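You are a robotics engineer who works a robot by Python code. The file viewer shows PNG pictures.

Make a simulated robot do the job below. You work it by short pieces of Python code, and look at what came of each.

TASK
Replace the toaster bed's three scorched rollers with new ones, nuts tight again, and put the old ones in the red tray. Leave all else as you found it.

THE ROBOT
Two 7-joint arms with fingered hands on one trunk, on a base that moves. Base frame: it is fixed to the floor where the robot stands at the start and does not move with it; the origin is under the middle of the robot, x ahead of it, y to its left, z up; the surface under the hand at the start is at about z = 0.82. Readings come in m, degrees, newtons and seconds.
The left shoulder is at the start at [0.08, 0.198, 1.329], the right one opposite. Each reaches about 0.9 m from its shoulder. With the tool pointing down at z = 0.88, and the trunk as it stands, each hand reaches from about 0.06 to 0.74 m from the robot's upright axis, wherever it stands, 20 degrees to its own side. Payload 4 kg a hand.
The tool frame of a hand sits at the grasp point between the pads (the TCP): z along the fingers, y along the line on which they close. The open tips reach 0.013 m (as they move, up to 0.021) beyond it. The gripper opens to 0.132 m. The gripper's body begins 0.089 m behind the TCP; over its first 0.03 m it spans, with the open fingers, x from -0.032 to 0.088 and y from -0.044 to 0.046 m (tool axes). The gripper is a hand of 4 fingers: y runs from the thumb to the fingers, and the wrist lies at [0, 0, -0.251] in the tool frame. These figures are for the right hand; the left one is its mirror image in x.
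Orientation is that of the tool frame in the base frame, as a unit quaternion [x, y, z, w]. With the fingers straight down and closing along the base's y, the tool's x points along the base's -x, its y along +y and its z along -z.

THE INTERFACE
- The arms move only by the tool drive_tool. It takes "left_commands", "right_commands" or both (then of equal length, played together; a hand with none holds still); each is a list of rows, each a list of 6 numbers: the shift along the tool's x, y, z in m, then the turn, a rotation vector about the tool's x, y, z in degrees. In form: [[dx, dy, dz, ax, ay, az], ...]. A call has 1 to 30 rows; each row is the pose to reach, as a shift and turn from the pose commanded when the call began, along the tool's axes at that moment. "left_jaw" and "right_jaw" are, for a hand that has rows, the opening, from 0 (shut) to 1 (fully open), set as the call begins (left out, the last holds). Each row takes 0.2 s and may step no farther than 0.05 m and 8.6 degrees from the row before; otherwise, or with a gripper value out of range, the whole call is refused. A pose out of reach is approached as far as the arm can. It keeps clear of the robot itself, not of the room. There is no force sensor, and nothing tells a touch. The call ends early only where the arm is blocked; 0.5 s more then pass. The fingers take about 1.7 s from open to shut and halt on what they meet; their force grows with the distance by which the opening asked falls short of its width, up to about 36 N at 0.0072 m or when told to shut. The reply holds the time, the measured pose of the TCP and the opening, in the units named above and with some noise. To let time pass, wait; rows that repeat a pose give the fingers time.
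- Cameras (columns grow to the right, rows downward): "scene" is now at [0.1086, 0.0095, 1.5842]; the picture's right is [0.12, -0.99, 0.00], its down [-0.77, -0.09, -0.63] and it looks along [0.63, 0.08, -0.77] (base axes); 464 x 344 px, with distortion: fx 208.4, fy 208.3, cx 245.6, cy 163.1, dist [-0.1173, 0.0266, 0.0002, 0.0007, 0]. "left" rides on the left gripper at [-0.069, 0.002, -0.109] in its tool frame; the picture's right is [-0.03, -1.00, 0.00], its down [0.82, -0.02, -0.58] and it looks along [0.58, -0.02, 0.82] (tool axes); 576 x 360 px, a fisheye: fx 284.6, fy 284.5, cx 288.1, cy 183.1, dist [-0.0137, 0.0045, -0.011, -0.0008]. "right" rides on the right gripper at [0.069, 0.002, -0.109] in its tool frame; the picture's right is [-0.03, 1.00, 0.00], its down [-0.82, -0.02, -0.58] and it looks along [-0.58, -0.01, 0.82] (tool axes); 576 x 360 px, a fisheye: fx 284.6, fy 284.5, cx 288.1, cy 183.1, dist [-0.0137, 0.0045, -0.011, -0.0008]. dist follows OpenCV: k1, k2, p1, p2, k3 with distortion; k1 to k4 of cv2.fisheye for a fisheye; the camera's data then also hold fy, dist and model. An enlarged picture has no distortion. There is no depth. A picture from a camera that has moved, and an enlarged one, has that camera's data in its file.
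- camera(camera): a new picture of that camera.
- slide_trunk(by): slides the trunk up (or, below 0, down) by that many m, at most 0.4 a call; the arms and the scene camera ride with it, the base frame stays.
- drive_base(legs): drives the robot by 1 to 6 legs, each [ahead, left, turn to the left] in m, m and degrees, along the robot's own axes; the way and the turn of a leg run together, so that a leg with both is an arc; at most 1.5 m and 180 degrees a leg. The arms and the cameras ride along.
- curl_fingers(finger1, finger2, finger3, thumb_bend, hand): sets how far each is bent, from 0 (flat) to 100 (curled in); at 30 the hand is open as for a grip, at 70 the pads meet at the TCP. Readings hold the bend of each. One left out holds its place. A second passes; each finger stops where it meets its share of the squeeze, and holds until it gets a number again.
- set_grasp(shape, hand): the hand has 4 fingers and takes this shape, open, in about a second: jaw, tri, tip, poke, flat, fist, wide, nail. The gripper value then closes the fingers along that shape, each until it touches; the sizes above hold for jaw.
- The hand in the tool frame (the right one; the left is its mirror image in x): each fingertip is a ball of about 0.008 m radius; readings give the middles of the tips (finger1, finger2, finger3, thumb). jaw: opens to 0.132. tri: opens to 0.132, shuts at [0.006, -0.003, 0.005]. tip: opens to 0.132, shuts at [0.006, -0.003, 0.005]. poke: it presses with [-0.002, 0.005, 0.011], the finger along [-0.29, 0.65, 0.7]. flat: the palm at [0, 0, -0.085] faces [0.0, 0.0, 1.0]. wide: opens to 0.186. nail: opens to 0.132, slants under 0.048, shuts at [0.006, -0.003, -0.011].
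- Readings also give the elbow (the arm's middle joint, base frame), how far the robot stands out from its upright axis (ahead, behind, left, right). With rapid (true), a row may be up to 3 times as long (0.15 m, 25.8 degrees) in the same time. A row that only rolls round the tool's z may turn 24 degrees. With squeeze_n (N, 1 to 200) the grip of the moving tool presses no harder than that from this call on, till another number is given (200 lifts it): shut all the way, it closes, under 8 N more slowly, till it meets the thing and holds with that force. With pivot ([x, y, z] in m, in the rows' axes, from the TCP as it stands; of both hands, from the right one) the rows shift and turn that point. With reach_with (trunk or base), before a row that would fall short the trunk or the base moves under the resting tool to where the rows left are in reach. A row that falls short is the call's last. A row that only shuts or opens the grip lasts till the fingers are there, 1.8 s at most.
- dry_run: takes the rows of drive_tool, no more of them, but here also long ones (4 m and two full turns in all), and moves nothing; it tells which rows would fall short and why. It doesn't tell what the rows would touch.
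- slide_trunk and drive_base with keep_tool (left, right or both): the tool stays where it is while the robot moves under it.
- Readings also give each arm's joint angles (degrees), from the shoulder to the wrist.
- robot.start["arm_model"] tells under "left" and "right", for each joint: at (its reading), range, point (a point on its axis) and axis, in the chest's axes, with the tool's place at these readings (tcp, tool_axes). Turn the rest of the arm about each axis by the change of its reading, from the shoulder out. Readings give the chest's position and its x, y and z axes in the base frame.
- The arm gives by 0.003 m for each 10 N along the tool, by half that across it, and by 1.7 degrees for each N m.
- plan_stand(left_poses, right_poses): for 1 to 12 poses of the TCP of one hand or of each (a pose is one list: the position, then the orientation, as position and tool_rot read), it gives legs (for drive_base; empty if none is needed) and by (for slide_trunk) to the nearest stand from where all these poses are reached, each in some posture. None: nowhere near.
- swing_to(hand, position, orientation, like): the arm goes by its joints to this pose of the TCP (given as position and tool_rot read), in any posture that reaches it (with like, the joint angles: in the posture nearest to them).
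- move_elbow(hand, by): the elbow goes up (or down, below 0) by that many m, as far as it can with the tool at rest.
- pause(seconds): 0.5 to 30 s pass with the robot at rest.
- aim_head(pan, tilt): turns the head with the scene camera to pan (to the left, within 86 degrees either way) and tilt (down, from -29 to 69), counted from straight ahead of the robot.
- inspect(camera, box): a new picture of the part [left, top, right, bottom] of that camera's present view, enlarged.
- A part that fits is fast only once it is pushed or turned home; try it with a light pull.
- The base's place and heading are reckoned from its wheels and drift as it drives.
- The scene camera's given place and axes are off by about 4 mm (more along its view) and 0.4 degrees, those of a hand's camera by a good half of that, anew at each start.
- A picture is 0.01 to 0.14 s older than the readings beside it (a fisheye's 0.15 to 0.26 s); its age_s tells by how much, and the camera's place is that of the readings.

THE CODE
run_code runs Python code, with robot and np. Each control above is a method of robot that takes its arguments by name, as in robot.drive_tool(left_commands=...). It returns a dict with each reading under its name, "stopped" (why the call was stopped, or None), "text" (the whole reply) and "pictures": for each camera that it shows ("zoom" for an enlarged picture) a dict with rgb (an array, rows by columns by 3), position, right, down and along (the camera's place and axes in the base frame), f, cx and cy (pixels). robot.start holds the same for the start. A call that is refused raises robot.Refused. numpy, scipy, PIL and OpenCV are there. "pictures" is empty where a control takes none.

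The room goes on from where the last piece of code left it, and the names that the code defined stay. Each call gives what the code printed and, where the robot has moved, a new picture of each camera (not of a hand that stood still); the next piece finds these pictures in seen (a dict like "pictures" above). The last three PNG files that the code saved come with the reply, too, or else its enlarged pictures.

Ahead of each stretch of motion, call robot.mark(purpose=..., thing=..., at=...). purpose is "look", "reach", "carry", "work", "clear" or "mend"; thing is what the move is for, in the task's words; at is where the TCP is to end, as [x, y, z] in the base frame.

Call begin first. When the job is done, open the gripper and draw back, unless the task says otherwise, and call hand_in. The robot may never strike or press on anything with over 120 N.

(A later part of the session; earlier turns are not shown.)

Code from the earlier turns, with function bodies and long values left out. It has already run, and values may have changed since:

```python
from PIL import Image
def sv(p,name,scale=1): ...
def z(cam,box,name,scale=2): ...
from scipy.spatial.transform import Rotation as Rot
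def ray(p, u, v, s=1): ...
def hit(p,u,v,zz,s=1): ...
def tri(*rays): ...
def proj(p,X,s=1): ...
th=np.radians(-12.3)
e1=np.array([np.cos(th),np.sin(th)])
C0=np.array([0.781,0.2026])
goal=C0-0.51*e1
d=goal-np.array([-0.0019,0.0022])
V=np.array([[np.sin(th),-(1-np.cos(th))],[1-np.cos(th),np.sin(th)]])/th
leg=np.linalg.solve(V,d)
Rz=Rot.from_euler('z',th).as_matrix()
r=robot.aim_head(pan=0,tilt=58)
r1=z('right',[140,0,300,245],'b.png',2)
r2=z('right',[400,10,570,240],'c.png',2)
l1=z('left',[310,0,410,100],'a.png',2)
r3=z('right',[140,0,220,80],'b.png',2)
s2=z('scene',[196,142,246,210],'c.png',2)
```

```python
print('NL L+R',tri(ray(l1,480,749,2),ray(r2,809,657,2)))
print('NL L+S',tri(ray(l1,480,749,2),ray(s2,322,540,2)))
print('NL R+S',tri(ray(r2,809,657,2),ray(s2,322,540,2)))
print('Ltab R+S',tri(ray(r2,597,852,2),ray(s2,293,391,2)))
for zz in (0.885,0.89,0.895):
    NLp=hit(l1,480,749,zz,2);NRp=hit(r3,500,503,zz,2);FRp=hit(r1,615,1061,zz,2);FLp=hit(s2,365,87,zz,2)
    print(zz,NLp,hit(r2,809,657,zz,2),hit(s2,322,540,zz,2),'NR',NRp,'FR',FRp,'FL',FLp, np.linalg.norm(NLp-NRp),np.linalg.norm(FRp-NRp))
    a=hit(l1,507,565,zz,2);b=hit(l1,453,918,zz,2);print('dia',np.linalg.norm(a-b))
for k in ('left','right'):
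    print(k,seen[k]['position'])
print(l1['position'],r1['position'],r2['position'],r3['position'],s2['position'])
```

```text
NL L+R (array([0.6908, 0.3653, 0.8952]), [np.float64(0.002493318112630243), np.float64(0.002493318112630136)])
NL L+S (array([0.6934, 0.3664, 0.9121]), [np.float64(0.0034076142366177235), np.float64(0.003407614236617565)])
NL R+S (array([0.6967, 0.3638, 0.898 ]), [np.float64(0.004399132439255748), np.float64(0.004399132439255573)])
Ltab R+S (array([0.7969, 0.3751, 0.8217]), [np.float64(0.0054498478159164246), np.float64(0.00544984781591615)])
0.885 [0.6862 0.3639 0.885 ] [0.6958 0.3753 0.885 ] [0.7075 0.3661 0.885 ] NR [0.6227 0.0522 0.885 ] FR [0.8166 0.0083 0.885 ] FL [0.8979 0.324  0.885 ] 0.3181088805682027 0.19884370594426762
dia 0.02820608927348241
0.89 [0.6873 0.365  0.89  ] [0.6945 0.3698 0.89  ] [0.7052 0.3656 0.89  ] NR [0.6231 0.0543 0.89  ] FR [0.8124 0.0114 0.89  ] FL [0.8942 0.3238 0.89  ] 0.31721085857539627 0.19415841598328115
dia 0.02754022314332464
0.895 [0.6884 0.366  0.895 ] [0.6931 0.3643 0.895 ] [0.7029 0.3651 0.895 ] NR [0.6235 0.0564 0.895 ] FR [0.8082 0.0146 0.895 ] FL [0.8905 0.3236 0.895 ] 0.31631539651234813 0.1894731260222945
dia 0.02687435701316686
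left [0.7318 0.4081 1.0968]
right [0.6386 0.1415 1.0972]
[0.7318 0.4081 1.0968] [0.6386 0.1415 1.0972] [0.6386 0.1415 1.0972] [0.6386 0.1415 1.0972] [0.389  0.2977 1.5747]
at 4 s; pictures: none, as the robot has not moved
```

```python
robot.mark(purpose='reach',thing='nuts',at=[0.623,0.055,0.89])
r=robot.set_grasp(shape='tri',hand='right');print(r['text'])
r=robot.camera(camera='right');print(r['text']);print(r.keys())
```

```text
time_s: 5.2
left_position: [0.6642, 0.4248, 0.9883]
left_tool_rot: [0.114, 0.993, 0.0, -0.001]
left_gripper_width: 0.1316
left_shape: jaw
left_bend: [30.0, 30.0, 30.0, 30.0]
left_fingertips: [[-0.0181, 0.0739, 0.0042], [0.0182, 0.0742, 0.0054], [0.0184, -0.0743, 0.0052], [-0.0189, -0.0741, 0.0049]]
left_joint angles: [-2.4, -62.2, 95.2, 84.7, 106.7, 162.9, -160.9]
left_elbow: [0.3864, 0.5033, 1.1309]
right_position: [0.7053, 0.1227, 0.9885]
right_tool_rot: [0.115, 0.993, 0.0, 0.0]
right_gripper_width: 0.1321
right_shape: tri
right_bend: [30.0, 30.0, 30.0, 30.0]
right_fingertips: [[0.0182, 0.0742, 0.0044], [-0.0179, 0.0743, 0.0048], [-0.0181, -0.0745, 0.0053], [0.0178, -0.0736, 0.0049]]
right_joint angles: [-15.3, -24.6, 86.4, 56.2, 105.7, 164.0, 31.0]
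right_elbow: [0.4194, 0.1128, 1.1267]
trunk travel left (down, up): [-0.738, 0.102]
robot x, y, heading: [0.2899, 0.3179, -13.2]
stands out: [0.51, 0.275, 0.275, 0.282]
chest position: [0.2906, 0.32, 1.3285]
chest axes: [[0.9737, -0.2278, -0.0012], [0.2278, 0.9737, -0.0002], [0.0012, -0.0001, 1.0]]
head pan, tilt: [0.1, 58.0]
taken
dict_keys(['stopped', 'text', 'taken', 'pictures'])
at 5 s; pictures: scene
```

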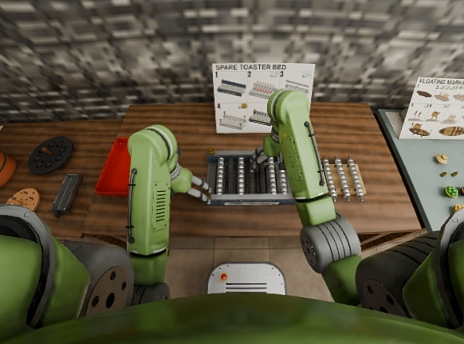

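```python
from PIL import ImageDraw
TH=-12.75
RW=Rot.from_euler('z',TH,degrees=True)
OW=np.array([0.7505,0.1895,0.0])
def W2B(p): return OW+RW.apply(np.array(p,float))
def B2W(p): return RW.inv().apply(np.array(p,float)-OW)
RD=Rot.from_quat([0,1,0,0])
def RY(psi): return Rot.from_euler('z',TH+psi,degrees=True)*RD
def yaw_of(R):
    x=(RW.inv()*R*RD.inv()).apply([1,0,0]); return np.degrees(np.arctan2(x[1],x[0]))
last=robot.pause(seconds=0.5) if False else None
state={'left':dict(pos=np.array([0.6642,0.4248,0.9883]),R=Rot.from_quat([0.114,0.993,0,-0.001]),tips=np.array([[-0.0181, 0.0739, 0.0042], [0.0182, 0.0742, 0.0054], [0.0184, -0.0743, 0.0052], [-0.0189, -0.0741, 0.0049]])),
       'right':dict(pos=np.array([0.7053,0.1227,0.9885]),R=Rot.from_quat([0.115,0.993,0,0]),tips=np.array([[0.0182, 0.0742, 0.0044], [-0.0179, 0.0743, 0.0048], [-0.0181, -0.0745, 0.0053], [0.0178, -0.0736, 0.0049]]))}
def ball(d,p,X,rad,s,col):
    o=np.array(p['position']);v=X-o;v/=np.linalg.norm(v);a=np.cross(v,[0.3,0.5,0.1]);a/=np.linalg.norm(a);b=np.cross(v,a)
    pts=[tuple(proj(p,X+rad*(np.cos(t)*a+np.sin(t)*b),s)) for t in np.linspace(0,2*np.pi,40)]
    d.line(pts,fill=col,width=1)
def img(p,s=2):
    im=Image.fromarray(np.asarray(p['rgb']).astype(np.uint8));return im.resize((int(im.width*s),int(im.height*s)),Image.LANCZOS)
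def zoom(cam,box): return robot.inspect(camera=cam,box=box)['pictures']['zoom']
for h,n in (('right','a.png'),('left','b.png')):
    ims=[]
    for box in ([85,110,195,220],[385,110,495,220]):
        p=zoom(h,box);im=img(p,1.5);im=im.point(lambda v:int(255*(v/255)**0.6));d=ImageDraw.Draw(im)
        for t in state[h]['tips']: ball(d,p,state[h]['pos']+state[h]['R'].apply(t),0.008,1.5,(0,255,0))
        ims.append(np.array(im))
    Image.fromarray(np.hstack(ims)).save(n)
for h in ('left','right'):
    p=zoom(h,[85,110,195,220]);R=state[h]['R']
    print(h,R.inv().apply(p['position']-state[h]['pos']),R.inv().apply(p['right']),R.inv().apply(p['down']),R.inv().apply(p['along']))
for rows in ([[0,0,-0.0002*(i+1),0,0,24*(i+1)] for i in range(3)],):
    try: print(robot.dry_run(right_commands=rows)['text'])
    except Exception as e: print(e)
```

```text
left [-0.0695 -0.0009 -0.1086] [-0.0245 -0.9998 -0.001 ] [ 0.816  -0.0194 -0.5778] [ 0.5775 -0.015   0.8162]
right [ 0.0692  0.0031 -0.1087] [-0.0248  0.9997  0.0005] [-0.8171 -0.0201 -0.576 ] [-0.5759 -0.0148  0.8174]
every row is in reach
right fingertips at the last pose, as now bent (base frame): [[0.776, 0.148, 0.985], [0.779, 0.112, 0.985], [0.632, 0.1, 0.985], [0.629, 0.135, 0.985]]
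at 5 s; pictures: scene, a.png, b.png
```

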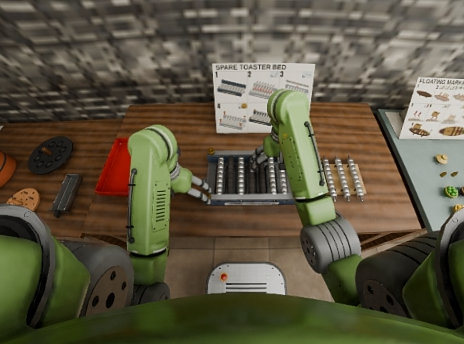

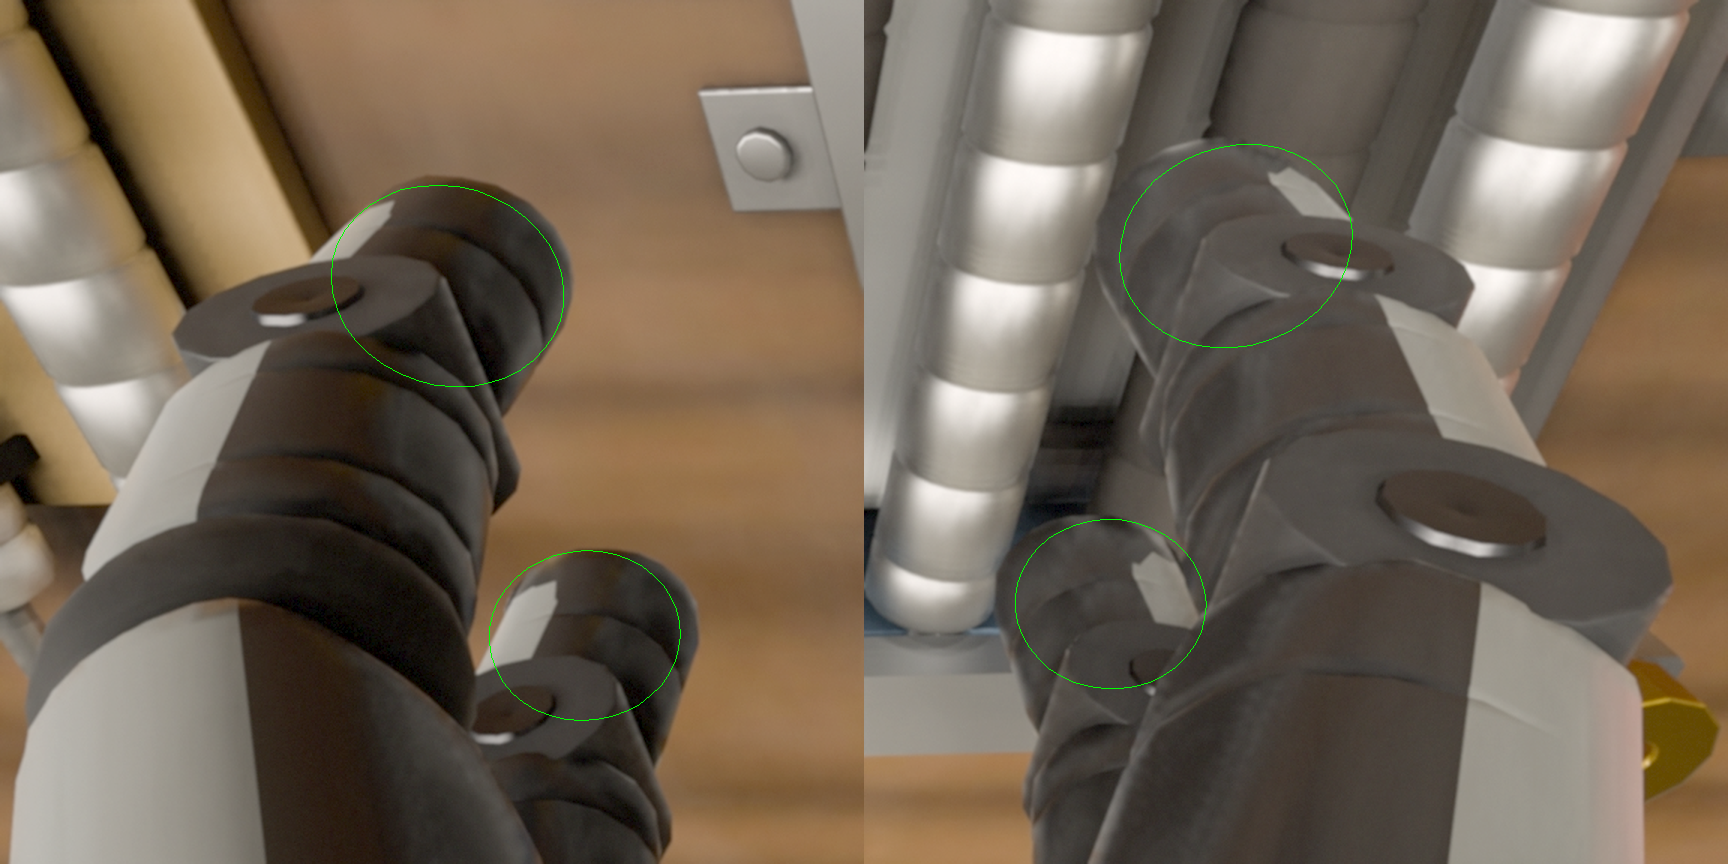

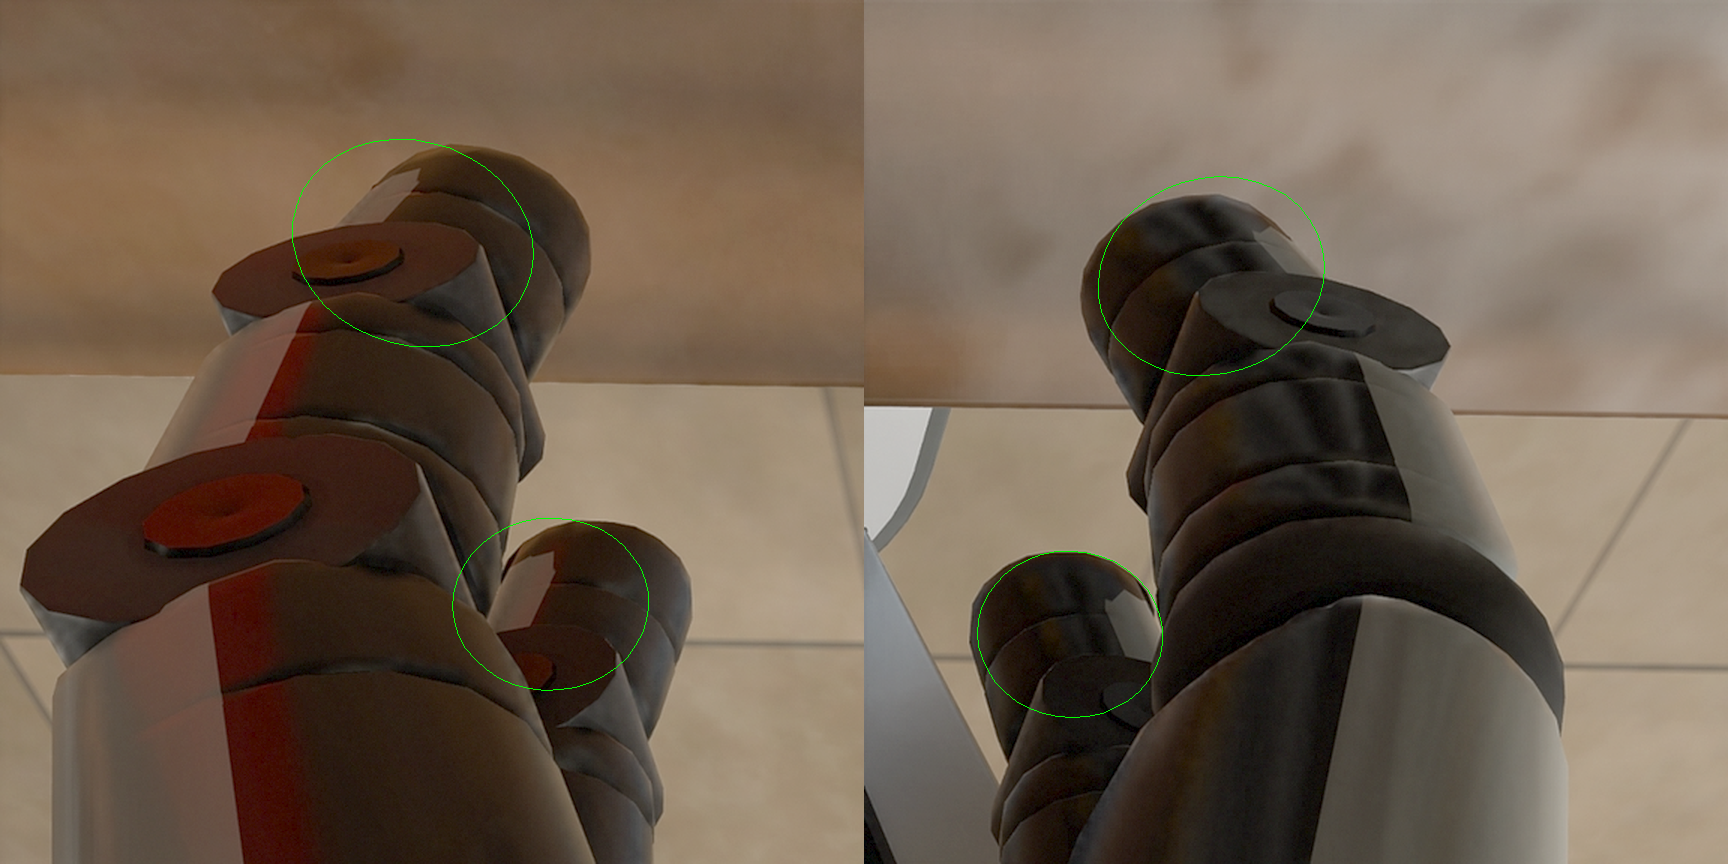

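```python
cmd={h:dict(pos=B2W(state[h]['pos']),psi=yaw_of(state[h]['R']),R=state[h]['R']) for h in state}
print(cmd)
def upd(r):
    global last
    last=r
    for h in ('left','right'):
        state[h]=dict(pos=np.array(r[h+'_position']),R=Rot.from_quat(r[h+'_tool_rot']),tips=np.array(r[h+'_fingertips']),w=r[h+'_gripper_width'],q=r[h+'_joint angles'],bend=r[h+'_bend'])
def show(hs=('left','right')):
    print('t',last['time_s'],'stopped',last['stopped'],'trunk',last['trunk travel left (down, up)'])
    for h in hs:
        s=state[h];zt=(RW.inv()*s['R']).apply([0,0,1])
        print(h,'pos',B2W(s['pos']),'err mm',np.round((B2W(s['pos'])-cmd[h]['pos'])*1000,1),'yaw %.1f (cmd %.1f)'%(yaw_of(s['R']),cmd[h]['psi']),'tilt',np.round(np.degrees(zt[:2]),2),'w',s['w'],'q',s['q'],'bend',s['bend'])
        print('   tips',s['tips'].tolist())
def path(h,wps):
    # wps: (pos, psi[, step]) ; returns list of (pos,psi)
    out=[];p0=cmd[h]['pos'];a0=cmd[h]['psi']
    for w in wps:
        p1=p0 if w[0] is None else np.array(w[0],float);a1=a0 if w[1] is None else w[1];st=w[2] if len(w)>2 else 0.04
        dist=np.linalg.norm(p1-p0)
        amax=(w[3] if len(w)>3 else (23.5 if dist<1e-9 else 8.3))
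        n=max(1,int(np.ceil(dist/st-1e-6)),int(np.ceil(abs(a1-a0)/amax-1e-6)))
        out+=[(p0+(p1-p0)*(i+1)/n,a0+(a1-a0)*(i+1)/n) for i in range(n)]
        p0,a0=p1,a1
    return out
def torows(h,P):
    R0=cmd[h]['R'];p0=W2B(cmd[h]['pos']);rows=[]
    for p,a in P:
        dp=R0.inv().apply(W2B(p)-p0)
        da=a-cmd[h]['psi']
        Rrel=R0.inv()*RY(a)
        rv=Rrel.as_rotvec(degrees=True)
        if (R0.inv()*RY(cmd[h]['psi'])).magnitude()<1e-6: rv=np.array([0,0,-da])
        rows.append([float(x) for x in np.r_[dp,rv]])
    return rows
def run(P,dry=False,**kw):
    n=max(len(v) for v in P.values())
    P={h:v+[v[-1]]*(n-len(v)) for h,v in P.items()}
    if dry:
        print(robot.dry_run(**{h+'_commands':torows(h,v)[:30] for h,v in P.items()})['text']);return
    for i in range(0,n,30):
        r=robot.drive_tool(**{h+'_commands':torows(h,v[i:i+30]) for h,v in P.items()},**(kw if i==0 else {}))
        for h,v in P.items():
            p,a=v[i:i+30][-1];cmd[h]=dict(pos=np.array(p),psi=a,R=RY(a))
        upd(r)
        if r['stopped']: print('STOPPED',r['stopped'],r['text']);raise RuntimeError('stopped')
    return r
def move(L=None,R=None,dry=False,**kw):
    P={}
    if L: P['left']=path('left',L)
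    if R: P['right']=path('right',R)
    return run(P,dry,**kw)
def mark(purpose,thing,p): robot.mark(purpose=purpose,thing=thing,at=[float(x) for x in W2B(p)])
views=[]
def keep(h,p,name):
    p=dict(p);p['hand']=h;p['tp']=state[h]['pos'].copy();p['tR']=state[h]['R'];p['cp']=W2B(cmd[h]['pos']);p['cR']=cmd[h]['R'];p['name']=name;return p
for h,ps in (('right',(r1,r2,r3)),('left',(l1,))):
    for p in ps: p.update(hand=h,tp=state[h]['pos'].copy(),tR=state[h]['R'])
print(B2W([0.6235,0.0564,0.895]),B2W([0.8082,0.0146,0.895]),B2W([0.6931,0.3643,0.895]),B2W([0.6884,0.366,0.895]))
mark('reach','near right nut',[-0.095,-0.158,0.89])
r=move(R=[([-0.095,-0.158,0.965],-70)],right_jaw=0.36);show(['right']);print(r['text'])
```

```text
{'left': {'pos': array([-0.1361,  0.2105,  0.9883]), 'psi': np.float64(-0.3481961452090081), 'R': Rotation.from_matrix(array([[-0.974 ,  0.2266, -0.002 ],
                            [ 0.2266,  0.974 ,  0.0002],
                            [ 0.002 , -0.0002, -1.    ]]))}, 'right': {'pos': array([-0.0293, -0.0751,  0.9885]), 'psi': np.float64(-0.4620683064579309), 'R': Rotation.from_matrix(array([[-0.9735,  0.2286,  0.    ],
                            [ 0.2286,  0.9735,  0.    ],
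                            [ 0.    ,  0.    , -1.    ]]))}}
[-0.0945 -0.1578  0.895 ] [ 0.0949 -0.1579  0.895 ] [-0.0946  0.1578  0.895 ] [-0.0995  0.1584  0.895 ]
t 7.5 stopped None trunk [-0.738, 0.102]
right pos [-0.0946 -0.1569  0.9671] err mm [0.4 1.1 2.1] yaw -70.0 (cmd -70.0) tilt [ 0.25 -0.27] w 0.0458 q [-3.2, -44.7, 85.1, 78.0, 104.6, 165.0, 87.5] bend [56.0, 56.0, 56.0, 56.0]
   tips [[0.0177, 0.0309, 0.0051], [-0.0173, 0.0311, 0.0043], [-0.0174, -0.0313, 0.0049], [0.0177, -0.031, 0.005]]
time_s: 7.5
left_position: [0.6637, 0.4246, 0.9886]
left_tool_rot: [0.114, 0.993, 0.001, -0.001]
left_gripper_width: 0.1316
left_shape: jaw
left_bend: [30.0, 30.0, 30.0, 30.0]
left_fingertips: [[-0.0181, 0.0739, 0.0042], [0.0182, 0.0742, 0.0054], [0.0184, -0.0743, 0.0052], [-0.0189, -0.0741, 0.0049]]
left_joint angles: [-2.4, -62.2, 95.2, 84.7, 106.7, 162.9, -160.9]
left_elbow: [0.3864, 0.5033, 1.1309]
right_position: [0.6236, 0.0573, 0.9671]
right_tool_rot: [0.661, 0.75, -0.001, 0.003]
right_gripper_width: 0.0458
right_shape: tri
right_bend: [56.0, 56.0, 56.0, 56.0]
right_fingertips: [[0.0177, 0.0309, 0.0051], [-0.0173, 0.0311, 0.0043], [-0.0174, -0.0313, 0.0049], [0.0177, -0.031, 0.005]]
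right_joint angles: [-3.2, -44.7, 85.1, 78.0, 104.6, 165.0, 87.5]
right_elbow: [0.3422, 0.1072, 1.1037]
right joints allow a turn about the tool's z of: [80.0, -270.0]
trunk travel left (down, up): [-0.738, 0.102]
robot x, y, heading: [0.2899, 0.3179, -13.2]
stands out: [0.456, 0.275, 0.275, 0.275]
chest position: [0.29, 0.32, 1.3287]
chest axes: [[0.9737, -0.2278, -0.0007], [0.2278, 0.9737, 0.0001], [0.0007, -0.0002, 1.0]]
head pan, tilt: [0.1, 58.0]
at 7 s; pictures: scene, right
```

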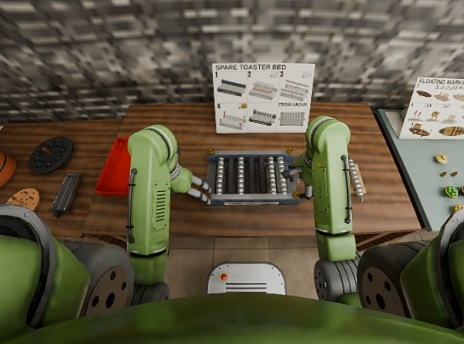

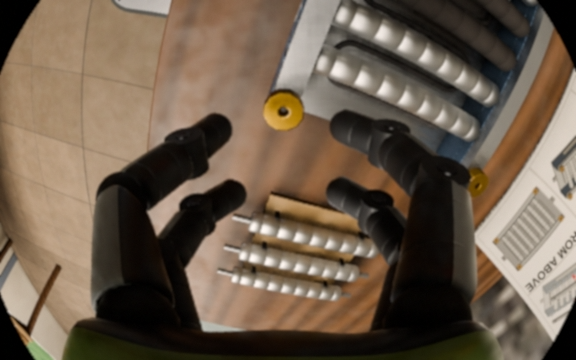

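```python
def zk(h,box,name,s=2,g=1.0):
    p=keep(h,zoom(h,box),name) if h!='scene' else zoom(h,box)
    im=img(p,s)
    if g!=1: im=im.point(lambda v:int(255*(v/255)**g))
    im.save(name);return p
r4=zk('right',[245,70,325,150],'a.png')
r5=zk('right',[430,130,510,210],'b.png')
s3=zk('scene',[262,142,312,210],'c.png')
```

```text
at 7 s; pictures: a.png, b.png, c.png
```

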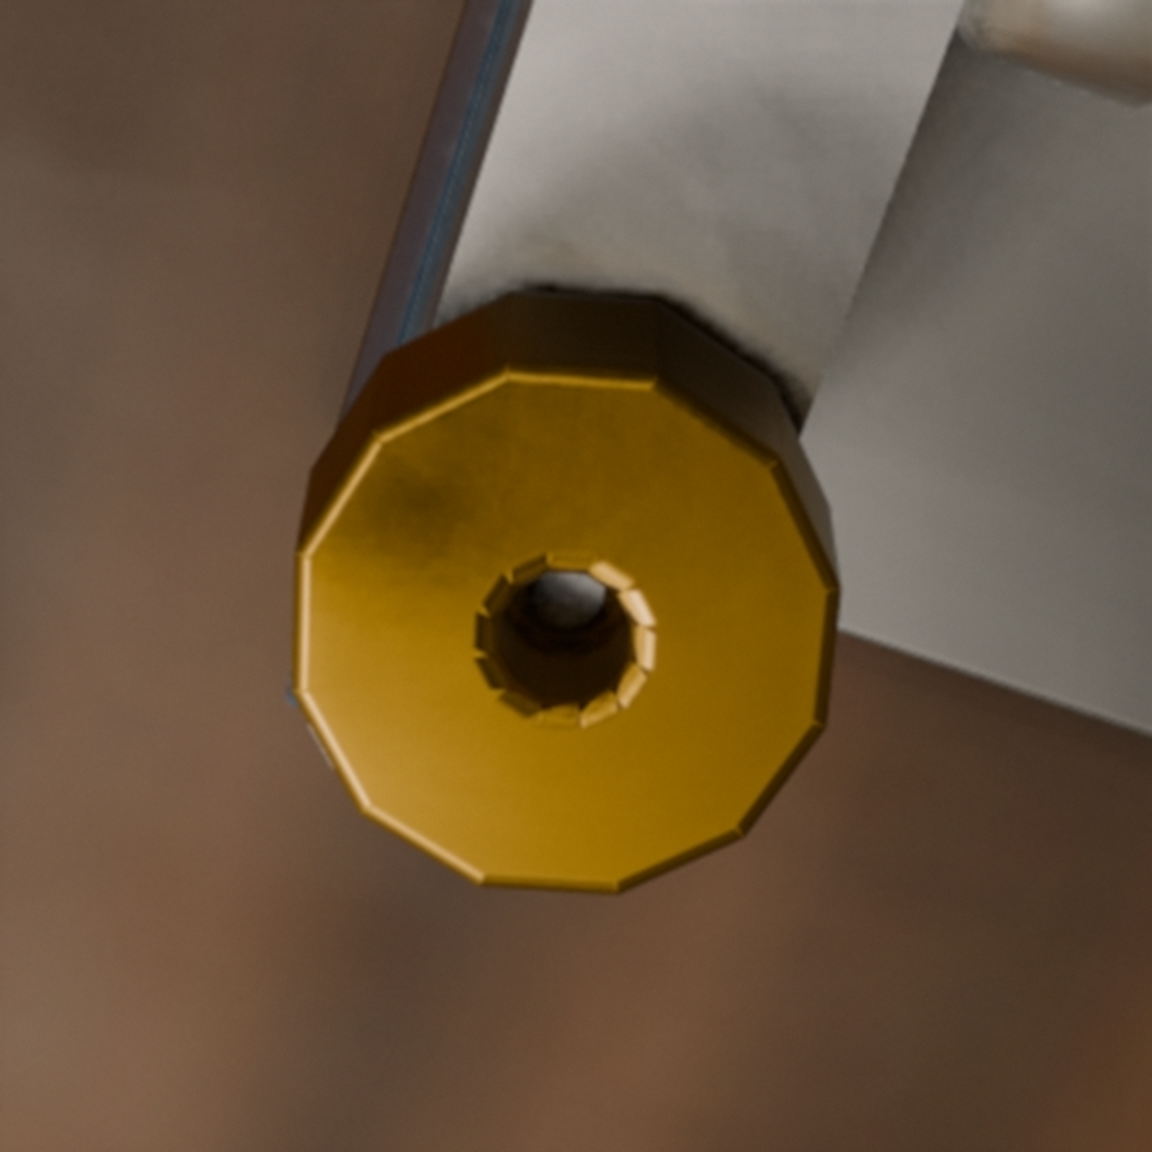

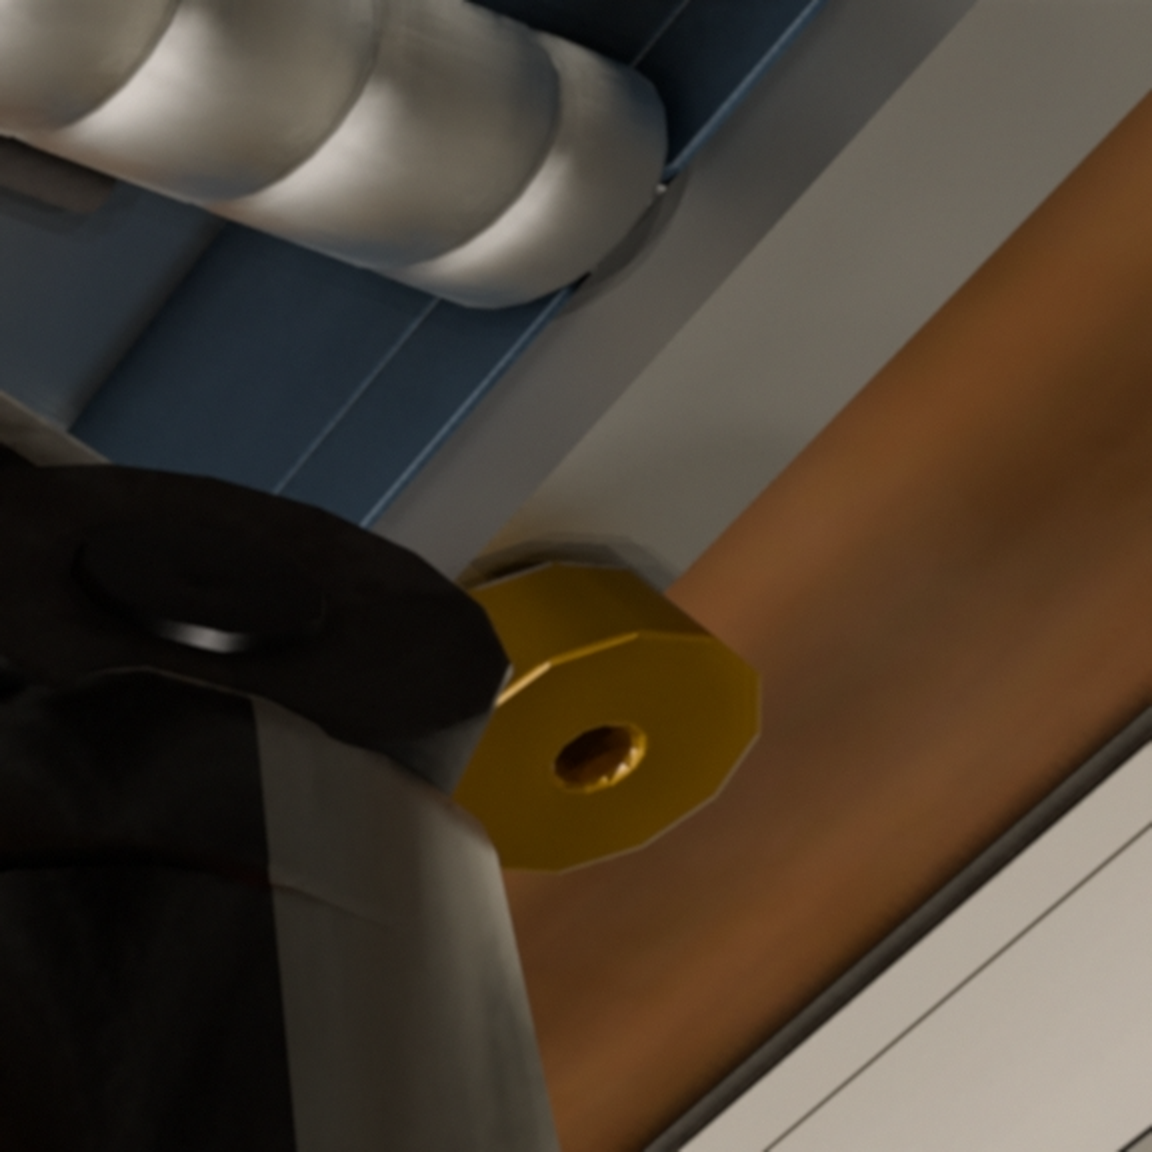

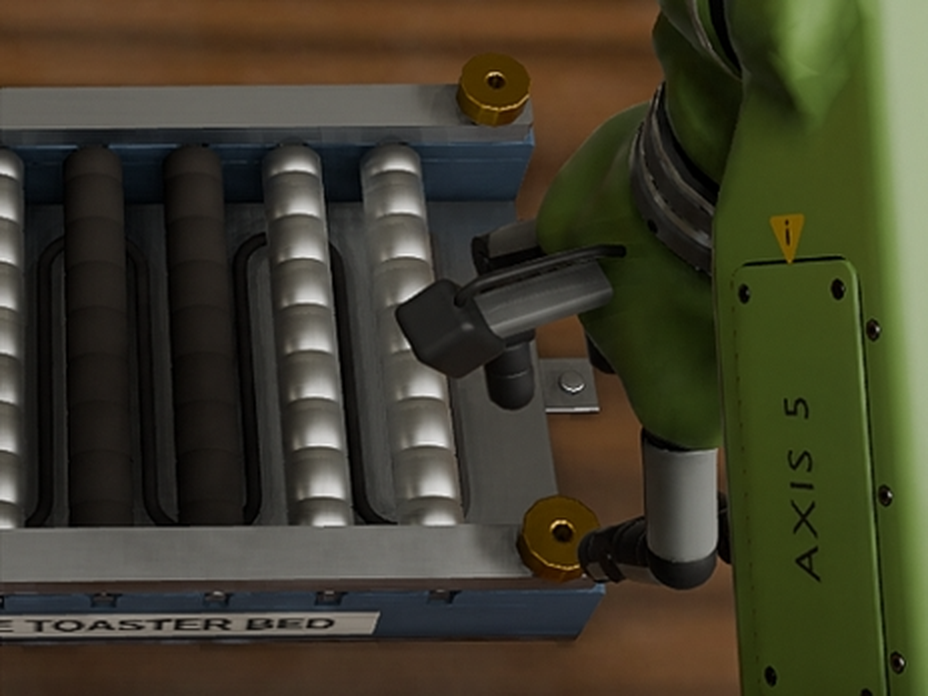

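```python
def T(*rays):
    X,e=tri(*rays);return B2W(X),np.round(np.array(e)*1000,1)
def Hh(p,u,v,zz,s=2): return B2W(hit(p,u,v,zz,s))
print('NR',T(ray(r3,500,503,2),ray(r4,566,641,2)))
print('FR',T(ray(r1,615,1061,2),ray(r5,601,758,2)))
print('NR S',T(ray(s3,561,531,2),ray(r4,566,641,2)),T(ray(s3,561,531,2),ray(r3,500,503,2)))
print('FR S',T(ray(s3,495,81,2),ray(r5,601,758,2)),T(ray(s3,495,81,2),ray(r1,615,1061,2)))
zt=0.895
print('scene nuts',Hh(s3,561,531,zt),Hh(s3,495,81,zt),Hh(s2,365,87,zt),Hh(s2,322,540,zt))
# nut height from vertical edges
def height(p,top,bot,zt,s=2):
    X=hit(p,*top,zt,s);o,d=ray(p,*bot,s)
    Y,e=tri((o,d),(X,np.array([0,0,1.])));return zt-Y[2],e[0]
print(height(r4,(655,380),(657,295),zt),height(r4,(510,368),(520,292),zt),height(r5,(637,634),(551,564),zt),height(r5,(711,634),(630,569),zt))
print('dia',np.linalg.norm(hit(r4,508,368,zt,2)-hit(r4,620,892,zt,2)),np.linalg.norm(hit(r4,296,693,zt,2)-hit(r4,839,587,zt,2)))
for zb_ in (0.875,0.878,0.881):
    print(zb_,'bar near',Hh(r4,533,0,zb_),Hh(r4,438,320,zb_),Hh(r4,963,0,zb_),Hh(r4,800,436,zb_),'|',Hh(r3,700,322,zb_),Hh(r3,800,642,zb_),'far',Hh(r5,975,0,zb_),Hh(r5,560,455,zb_),Hh(r5,1150,92,zb_),Hh(r5,700,555,zb_),'|',Hh(r1,900,988,zb_),Hh(r1,900,1042,zb_))
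print(state['right']['R'].inv().apply(r4['position']-state['right']['pos']),[state['right']['R'].inv().apply(r4[k]) for k in ('right','down','along')])
```

```text
NR (array([-0.0938, -0.1743,  0.8562]), array([0.1, 0.1]))
FR (array([ 0.1123, -0.1668,  0.8779]), array([1.5, 1.5]))
NR S (array([-0.1023, -0.1458,  0.9351]), array([1., 1.])) (array([-0.0944, -0.1504,  0.9162]), array([1.6, 1.6]))
FR S (array([ 0.1285, -0.1693,  0.8655]), array([3.8, 3.8])) (array([ 0.1302, -0.1697,  0.8608]), array([3.6, 3.6]))
scene nuts [-0.0845 -0.1576  0.895 ] [ 0.1081 -0.1577  0.895 ] [0.107  0.1617 0.895 ] [-0.0852  0.1607  0.895 ]
(np.float64(0.013701172898045733), np.float64(0.00011751114013399677)) (np.float64(0.012349347331184646), np.float64(0.0001189602903564775)) (np.float64(0.011987581890342436), np.float64(4.38502916264026e-05)) (np.float64(0.010971362118955663), np.float64(6.0184464600907065e-06))
dia 0.027823373969875793 0.027842404152481456
0.875 bar near [-0.1079 -0.1357  0.875 ] [-0.1078 -0.1525  0.875 ] [-0.0873 -0.1288  0.875 ] [-0.0875 -0.1523  0.875 ] | [-0.1047 -0.1479  0.875 ] [-0.0843 -0.1457  0.875 ] far [ 0.0872 -0.0963  0.875 ] [ 0.0865 -0.1422  0.875 ] [ 0.1082 -0.0977  0.875 ] [ 0.1076 -0.1469  0.875 ] | [ 0.0888 -0.0815  0.875 ] [ 0.1092 -0.0823  0.875 ]
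0.878 bar near [-0.1081 -0.135   0.878 ] [-0.108  -0.1516  0.878 ] [-0.0878 -0.1283  0.878 ] [-0.088  -0.1514  0.878 ] | [-0.1047 -0.1469  0.878 ] [-0.0845 -0.1447  0.878 ] far [ 0.0842 -0.0962  0.878 ] [ 0.0834 -0.1415  0.878 ] [ 0.1048 -0.0976  0.878 ] [ 0.1042 -0.146   0.878 ] | [ 0.0863 -0.0814  0.878 ] [ 0.1064 -0.0822  0.878 ]
0.881 bar near [-0.1082 -0.1344  0.881 ] [-0.1081 -0.1507  0.881 ] [-0.0882 -0.1277  0.881 ] [-0.0884 -0.1505  0.881 ] | [-0.1046 -0.1459  0.881 ] [-0.0847 -0.1437  0.881 ] far [ 0.0811 -0.0961  0.881 ] [ 0.0804 -0.1408  0.881 ] [ 0.1015 -0.0976  0.881 ] [ 0.1008 -0.1452  0.881 ] | [ 0.0838 -0.0812  0.881 ] [ 0.1036 -0.082   0.881 ]
[ 0.068   0.0002 -0.109 ] [array([-0.0269,  0.9996,  0.0005]), array([-0.8177, -0.0218, -0.5751]), array([-0.575 , -0.0159,  0.818 ])]
at 7 s; pictures: none, as the robot has not moved
```

```python
mark('reach','near nuts',[-0.096,0.158,0.89])
r=move(L=[([-0.097,0.158,0.928],-3,0.012)],R=[([-0.096,-0.158,0.928],-145)],left_jaw=0.30,right_jaw=0.30);show();print([l for l in r['text'].split('\n') if 'allow' in l or 'elbow' in l])
r6=zk('right',[235,90,335,190],'a.png')
l2=zk('left',[240,90,340,190],'b.png')
```

```text
t 10.6 stopped None trunk [-0.738, 0.102]
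left pos [-0.0959  0.1572  0.9298] err mm [ 1.1 -0.8  1.8] yaw -3.1 (cmd -3.0) tilt [0.22 0.13] w 0.0393 q [-12.0, -43.9, 79.0, 78.0, 119.1, 148.7, -141.4] bend [58.0, 58.0, 58.0, 58.0]
   tips [[-0.0177, 0.0285, 0.0053], [0.0178, 0.0283, 0.005], [0.0182, -0.0288, 0.0055], [-0.0188, -0.0275, 0.0053]]
right pos [-0.0972 -0.1561  0.9288] err mm [-1.2  1.9  0.8] yaw -144.8 (cmd -145.0) tilt [-0.1  -0.05] w 0.0412 q [-3.5, -36.1, 65.9, 88.4, 104.7, 165.0, 162.5] bend [58.0, 58.0, 58.0, 57.0]
   tips [[0.0175, 0.028, 0.0047], [-0.0177, 0.0279, 0.0049], [-0.0181, -0.0282, 0.0046], [0.0177, -0.0275, 0.0053]]
['left_elbow: [0.4212, 0.491, 1.0948]', 'right_elbow: [0.3395, 0.1062, 1.0674]', "left joints allow a turn about the tool's z of: [40.0, -320.0]", "right joints allow a turn about the tool's z of: [0.0, -360.0]"]
at 11 s; pictures: scene, right, left, a.png, b.png
```

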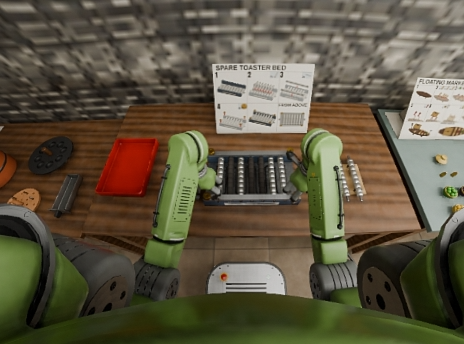

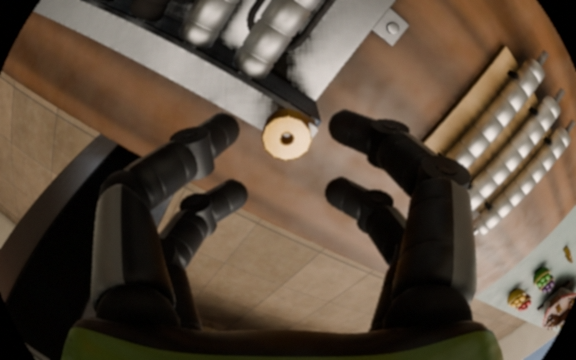

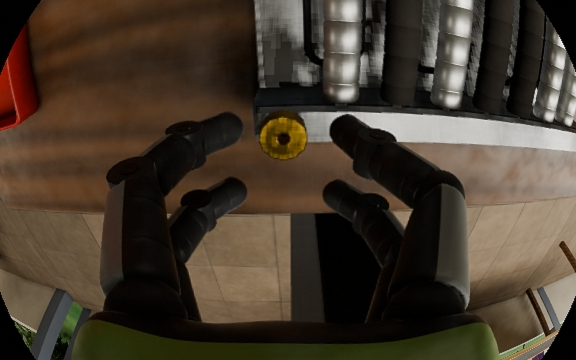

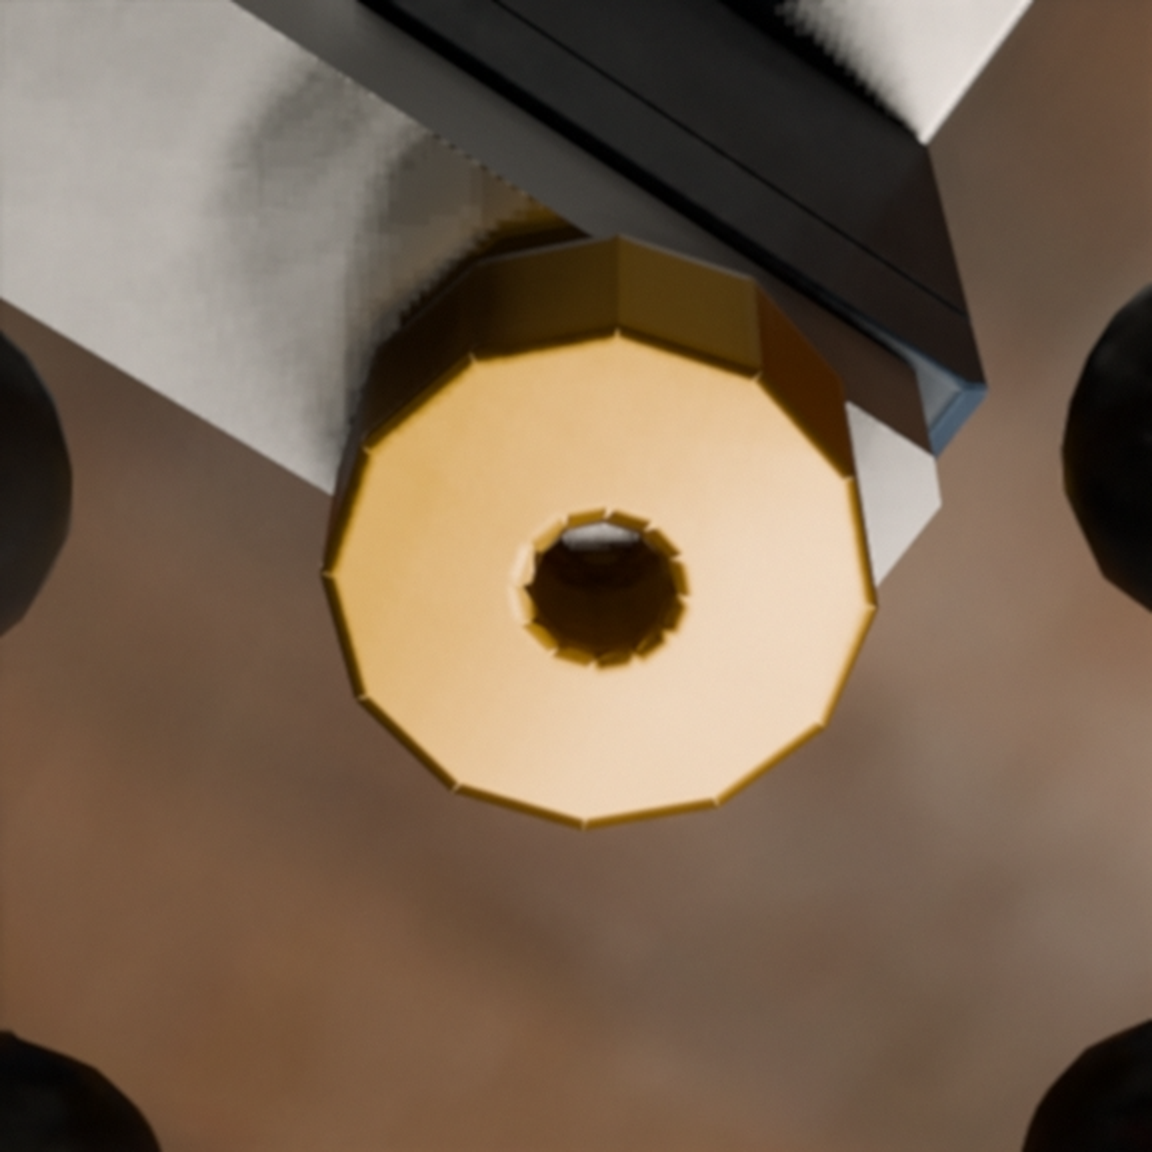

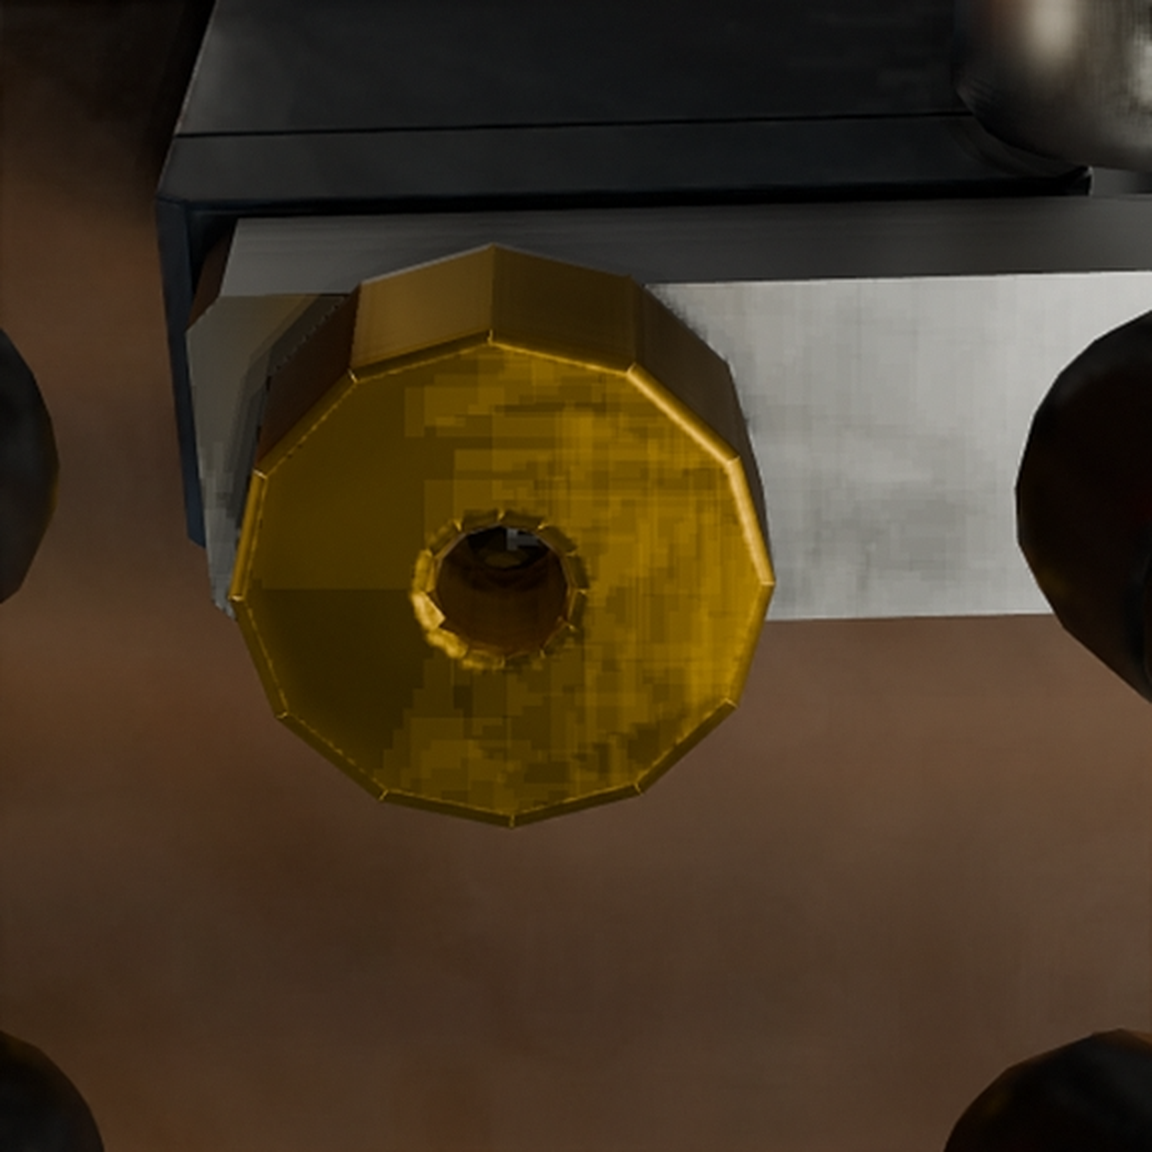

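```python
r7=zk('right',[310,0,430,120],'a.png')
l3=zk('left',[310,0,470,160],'b.png')
s4=zk('scene',[212,146,298,210],'c.png')
```

```text
at 11 s; pictures: a.png, b.png, c.png
```

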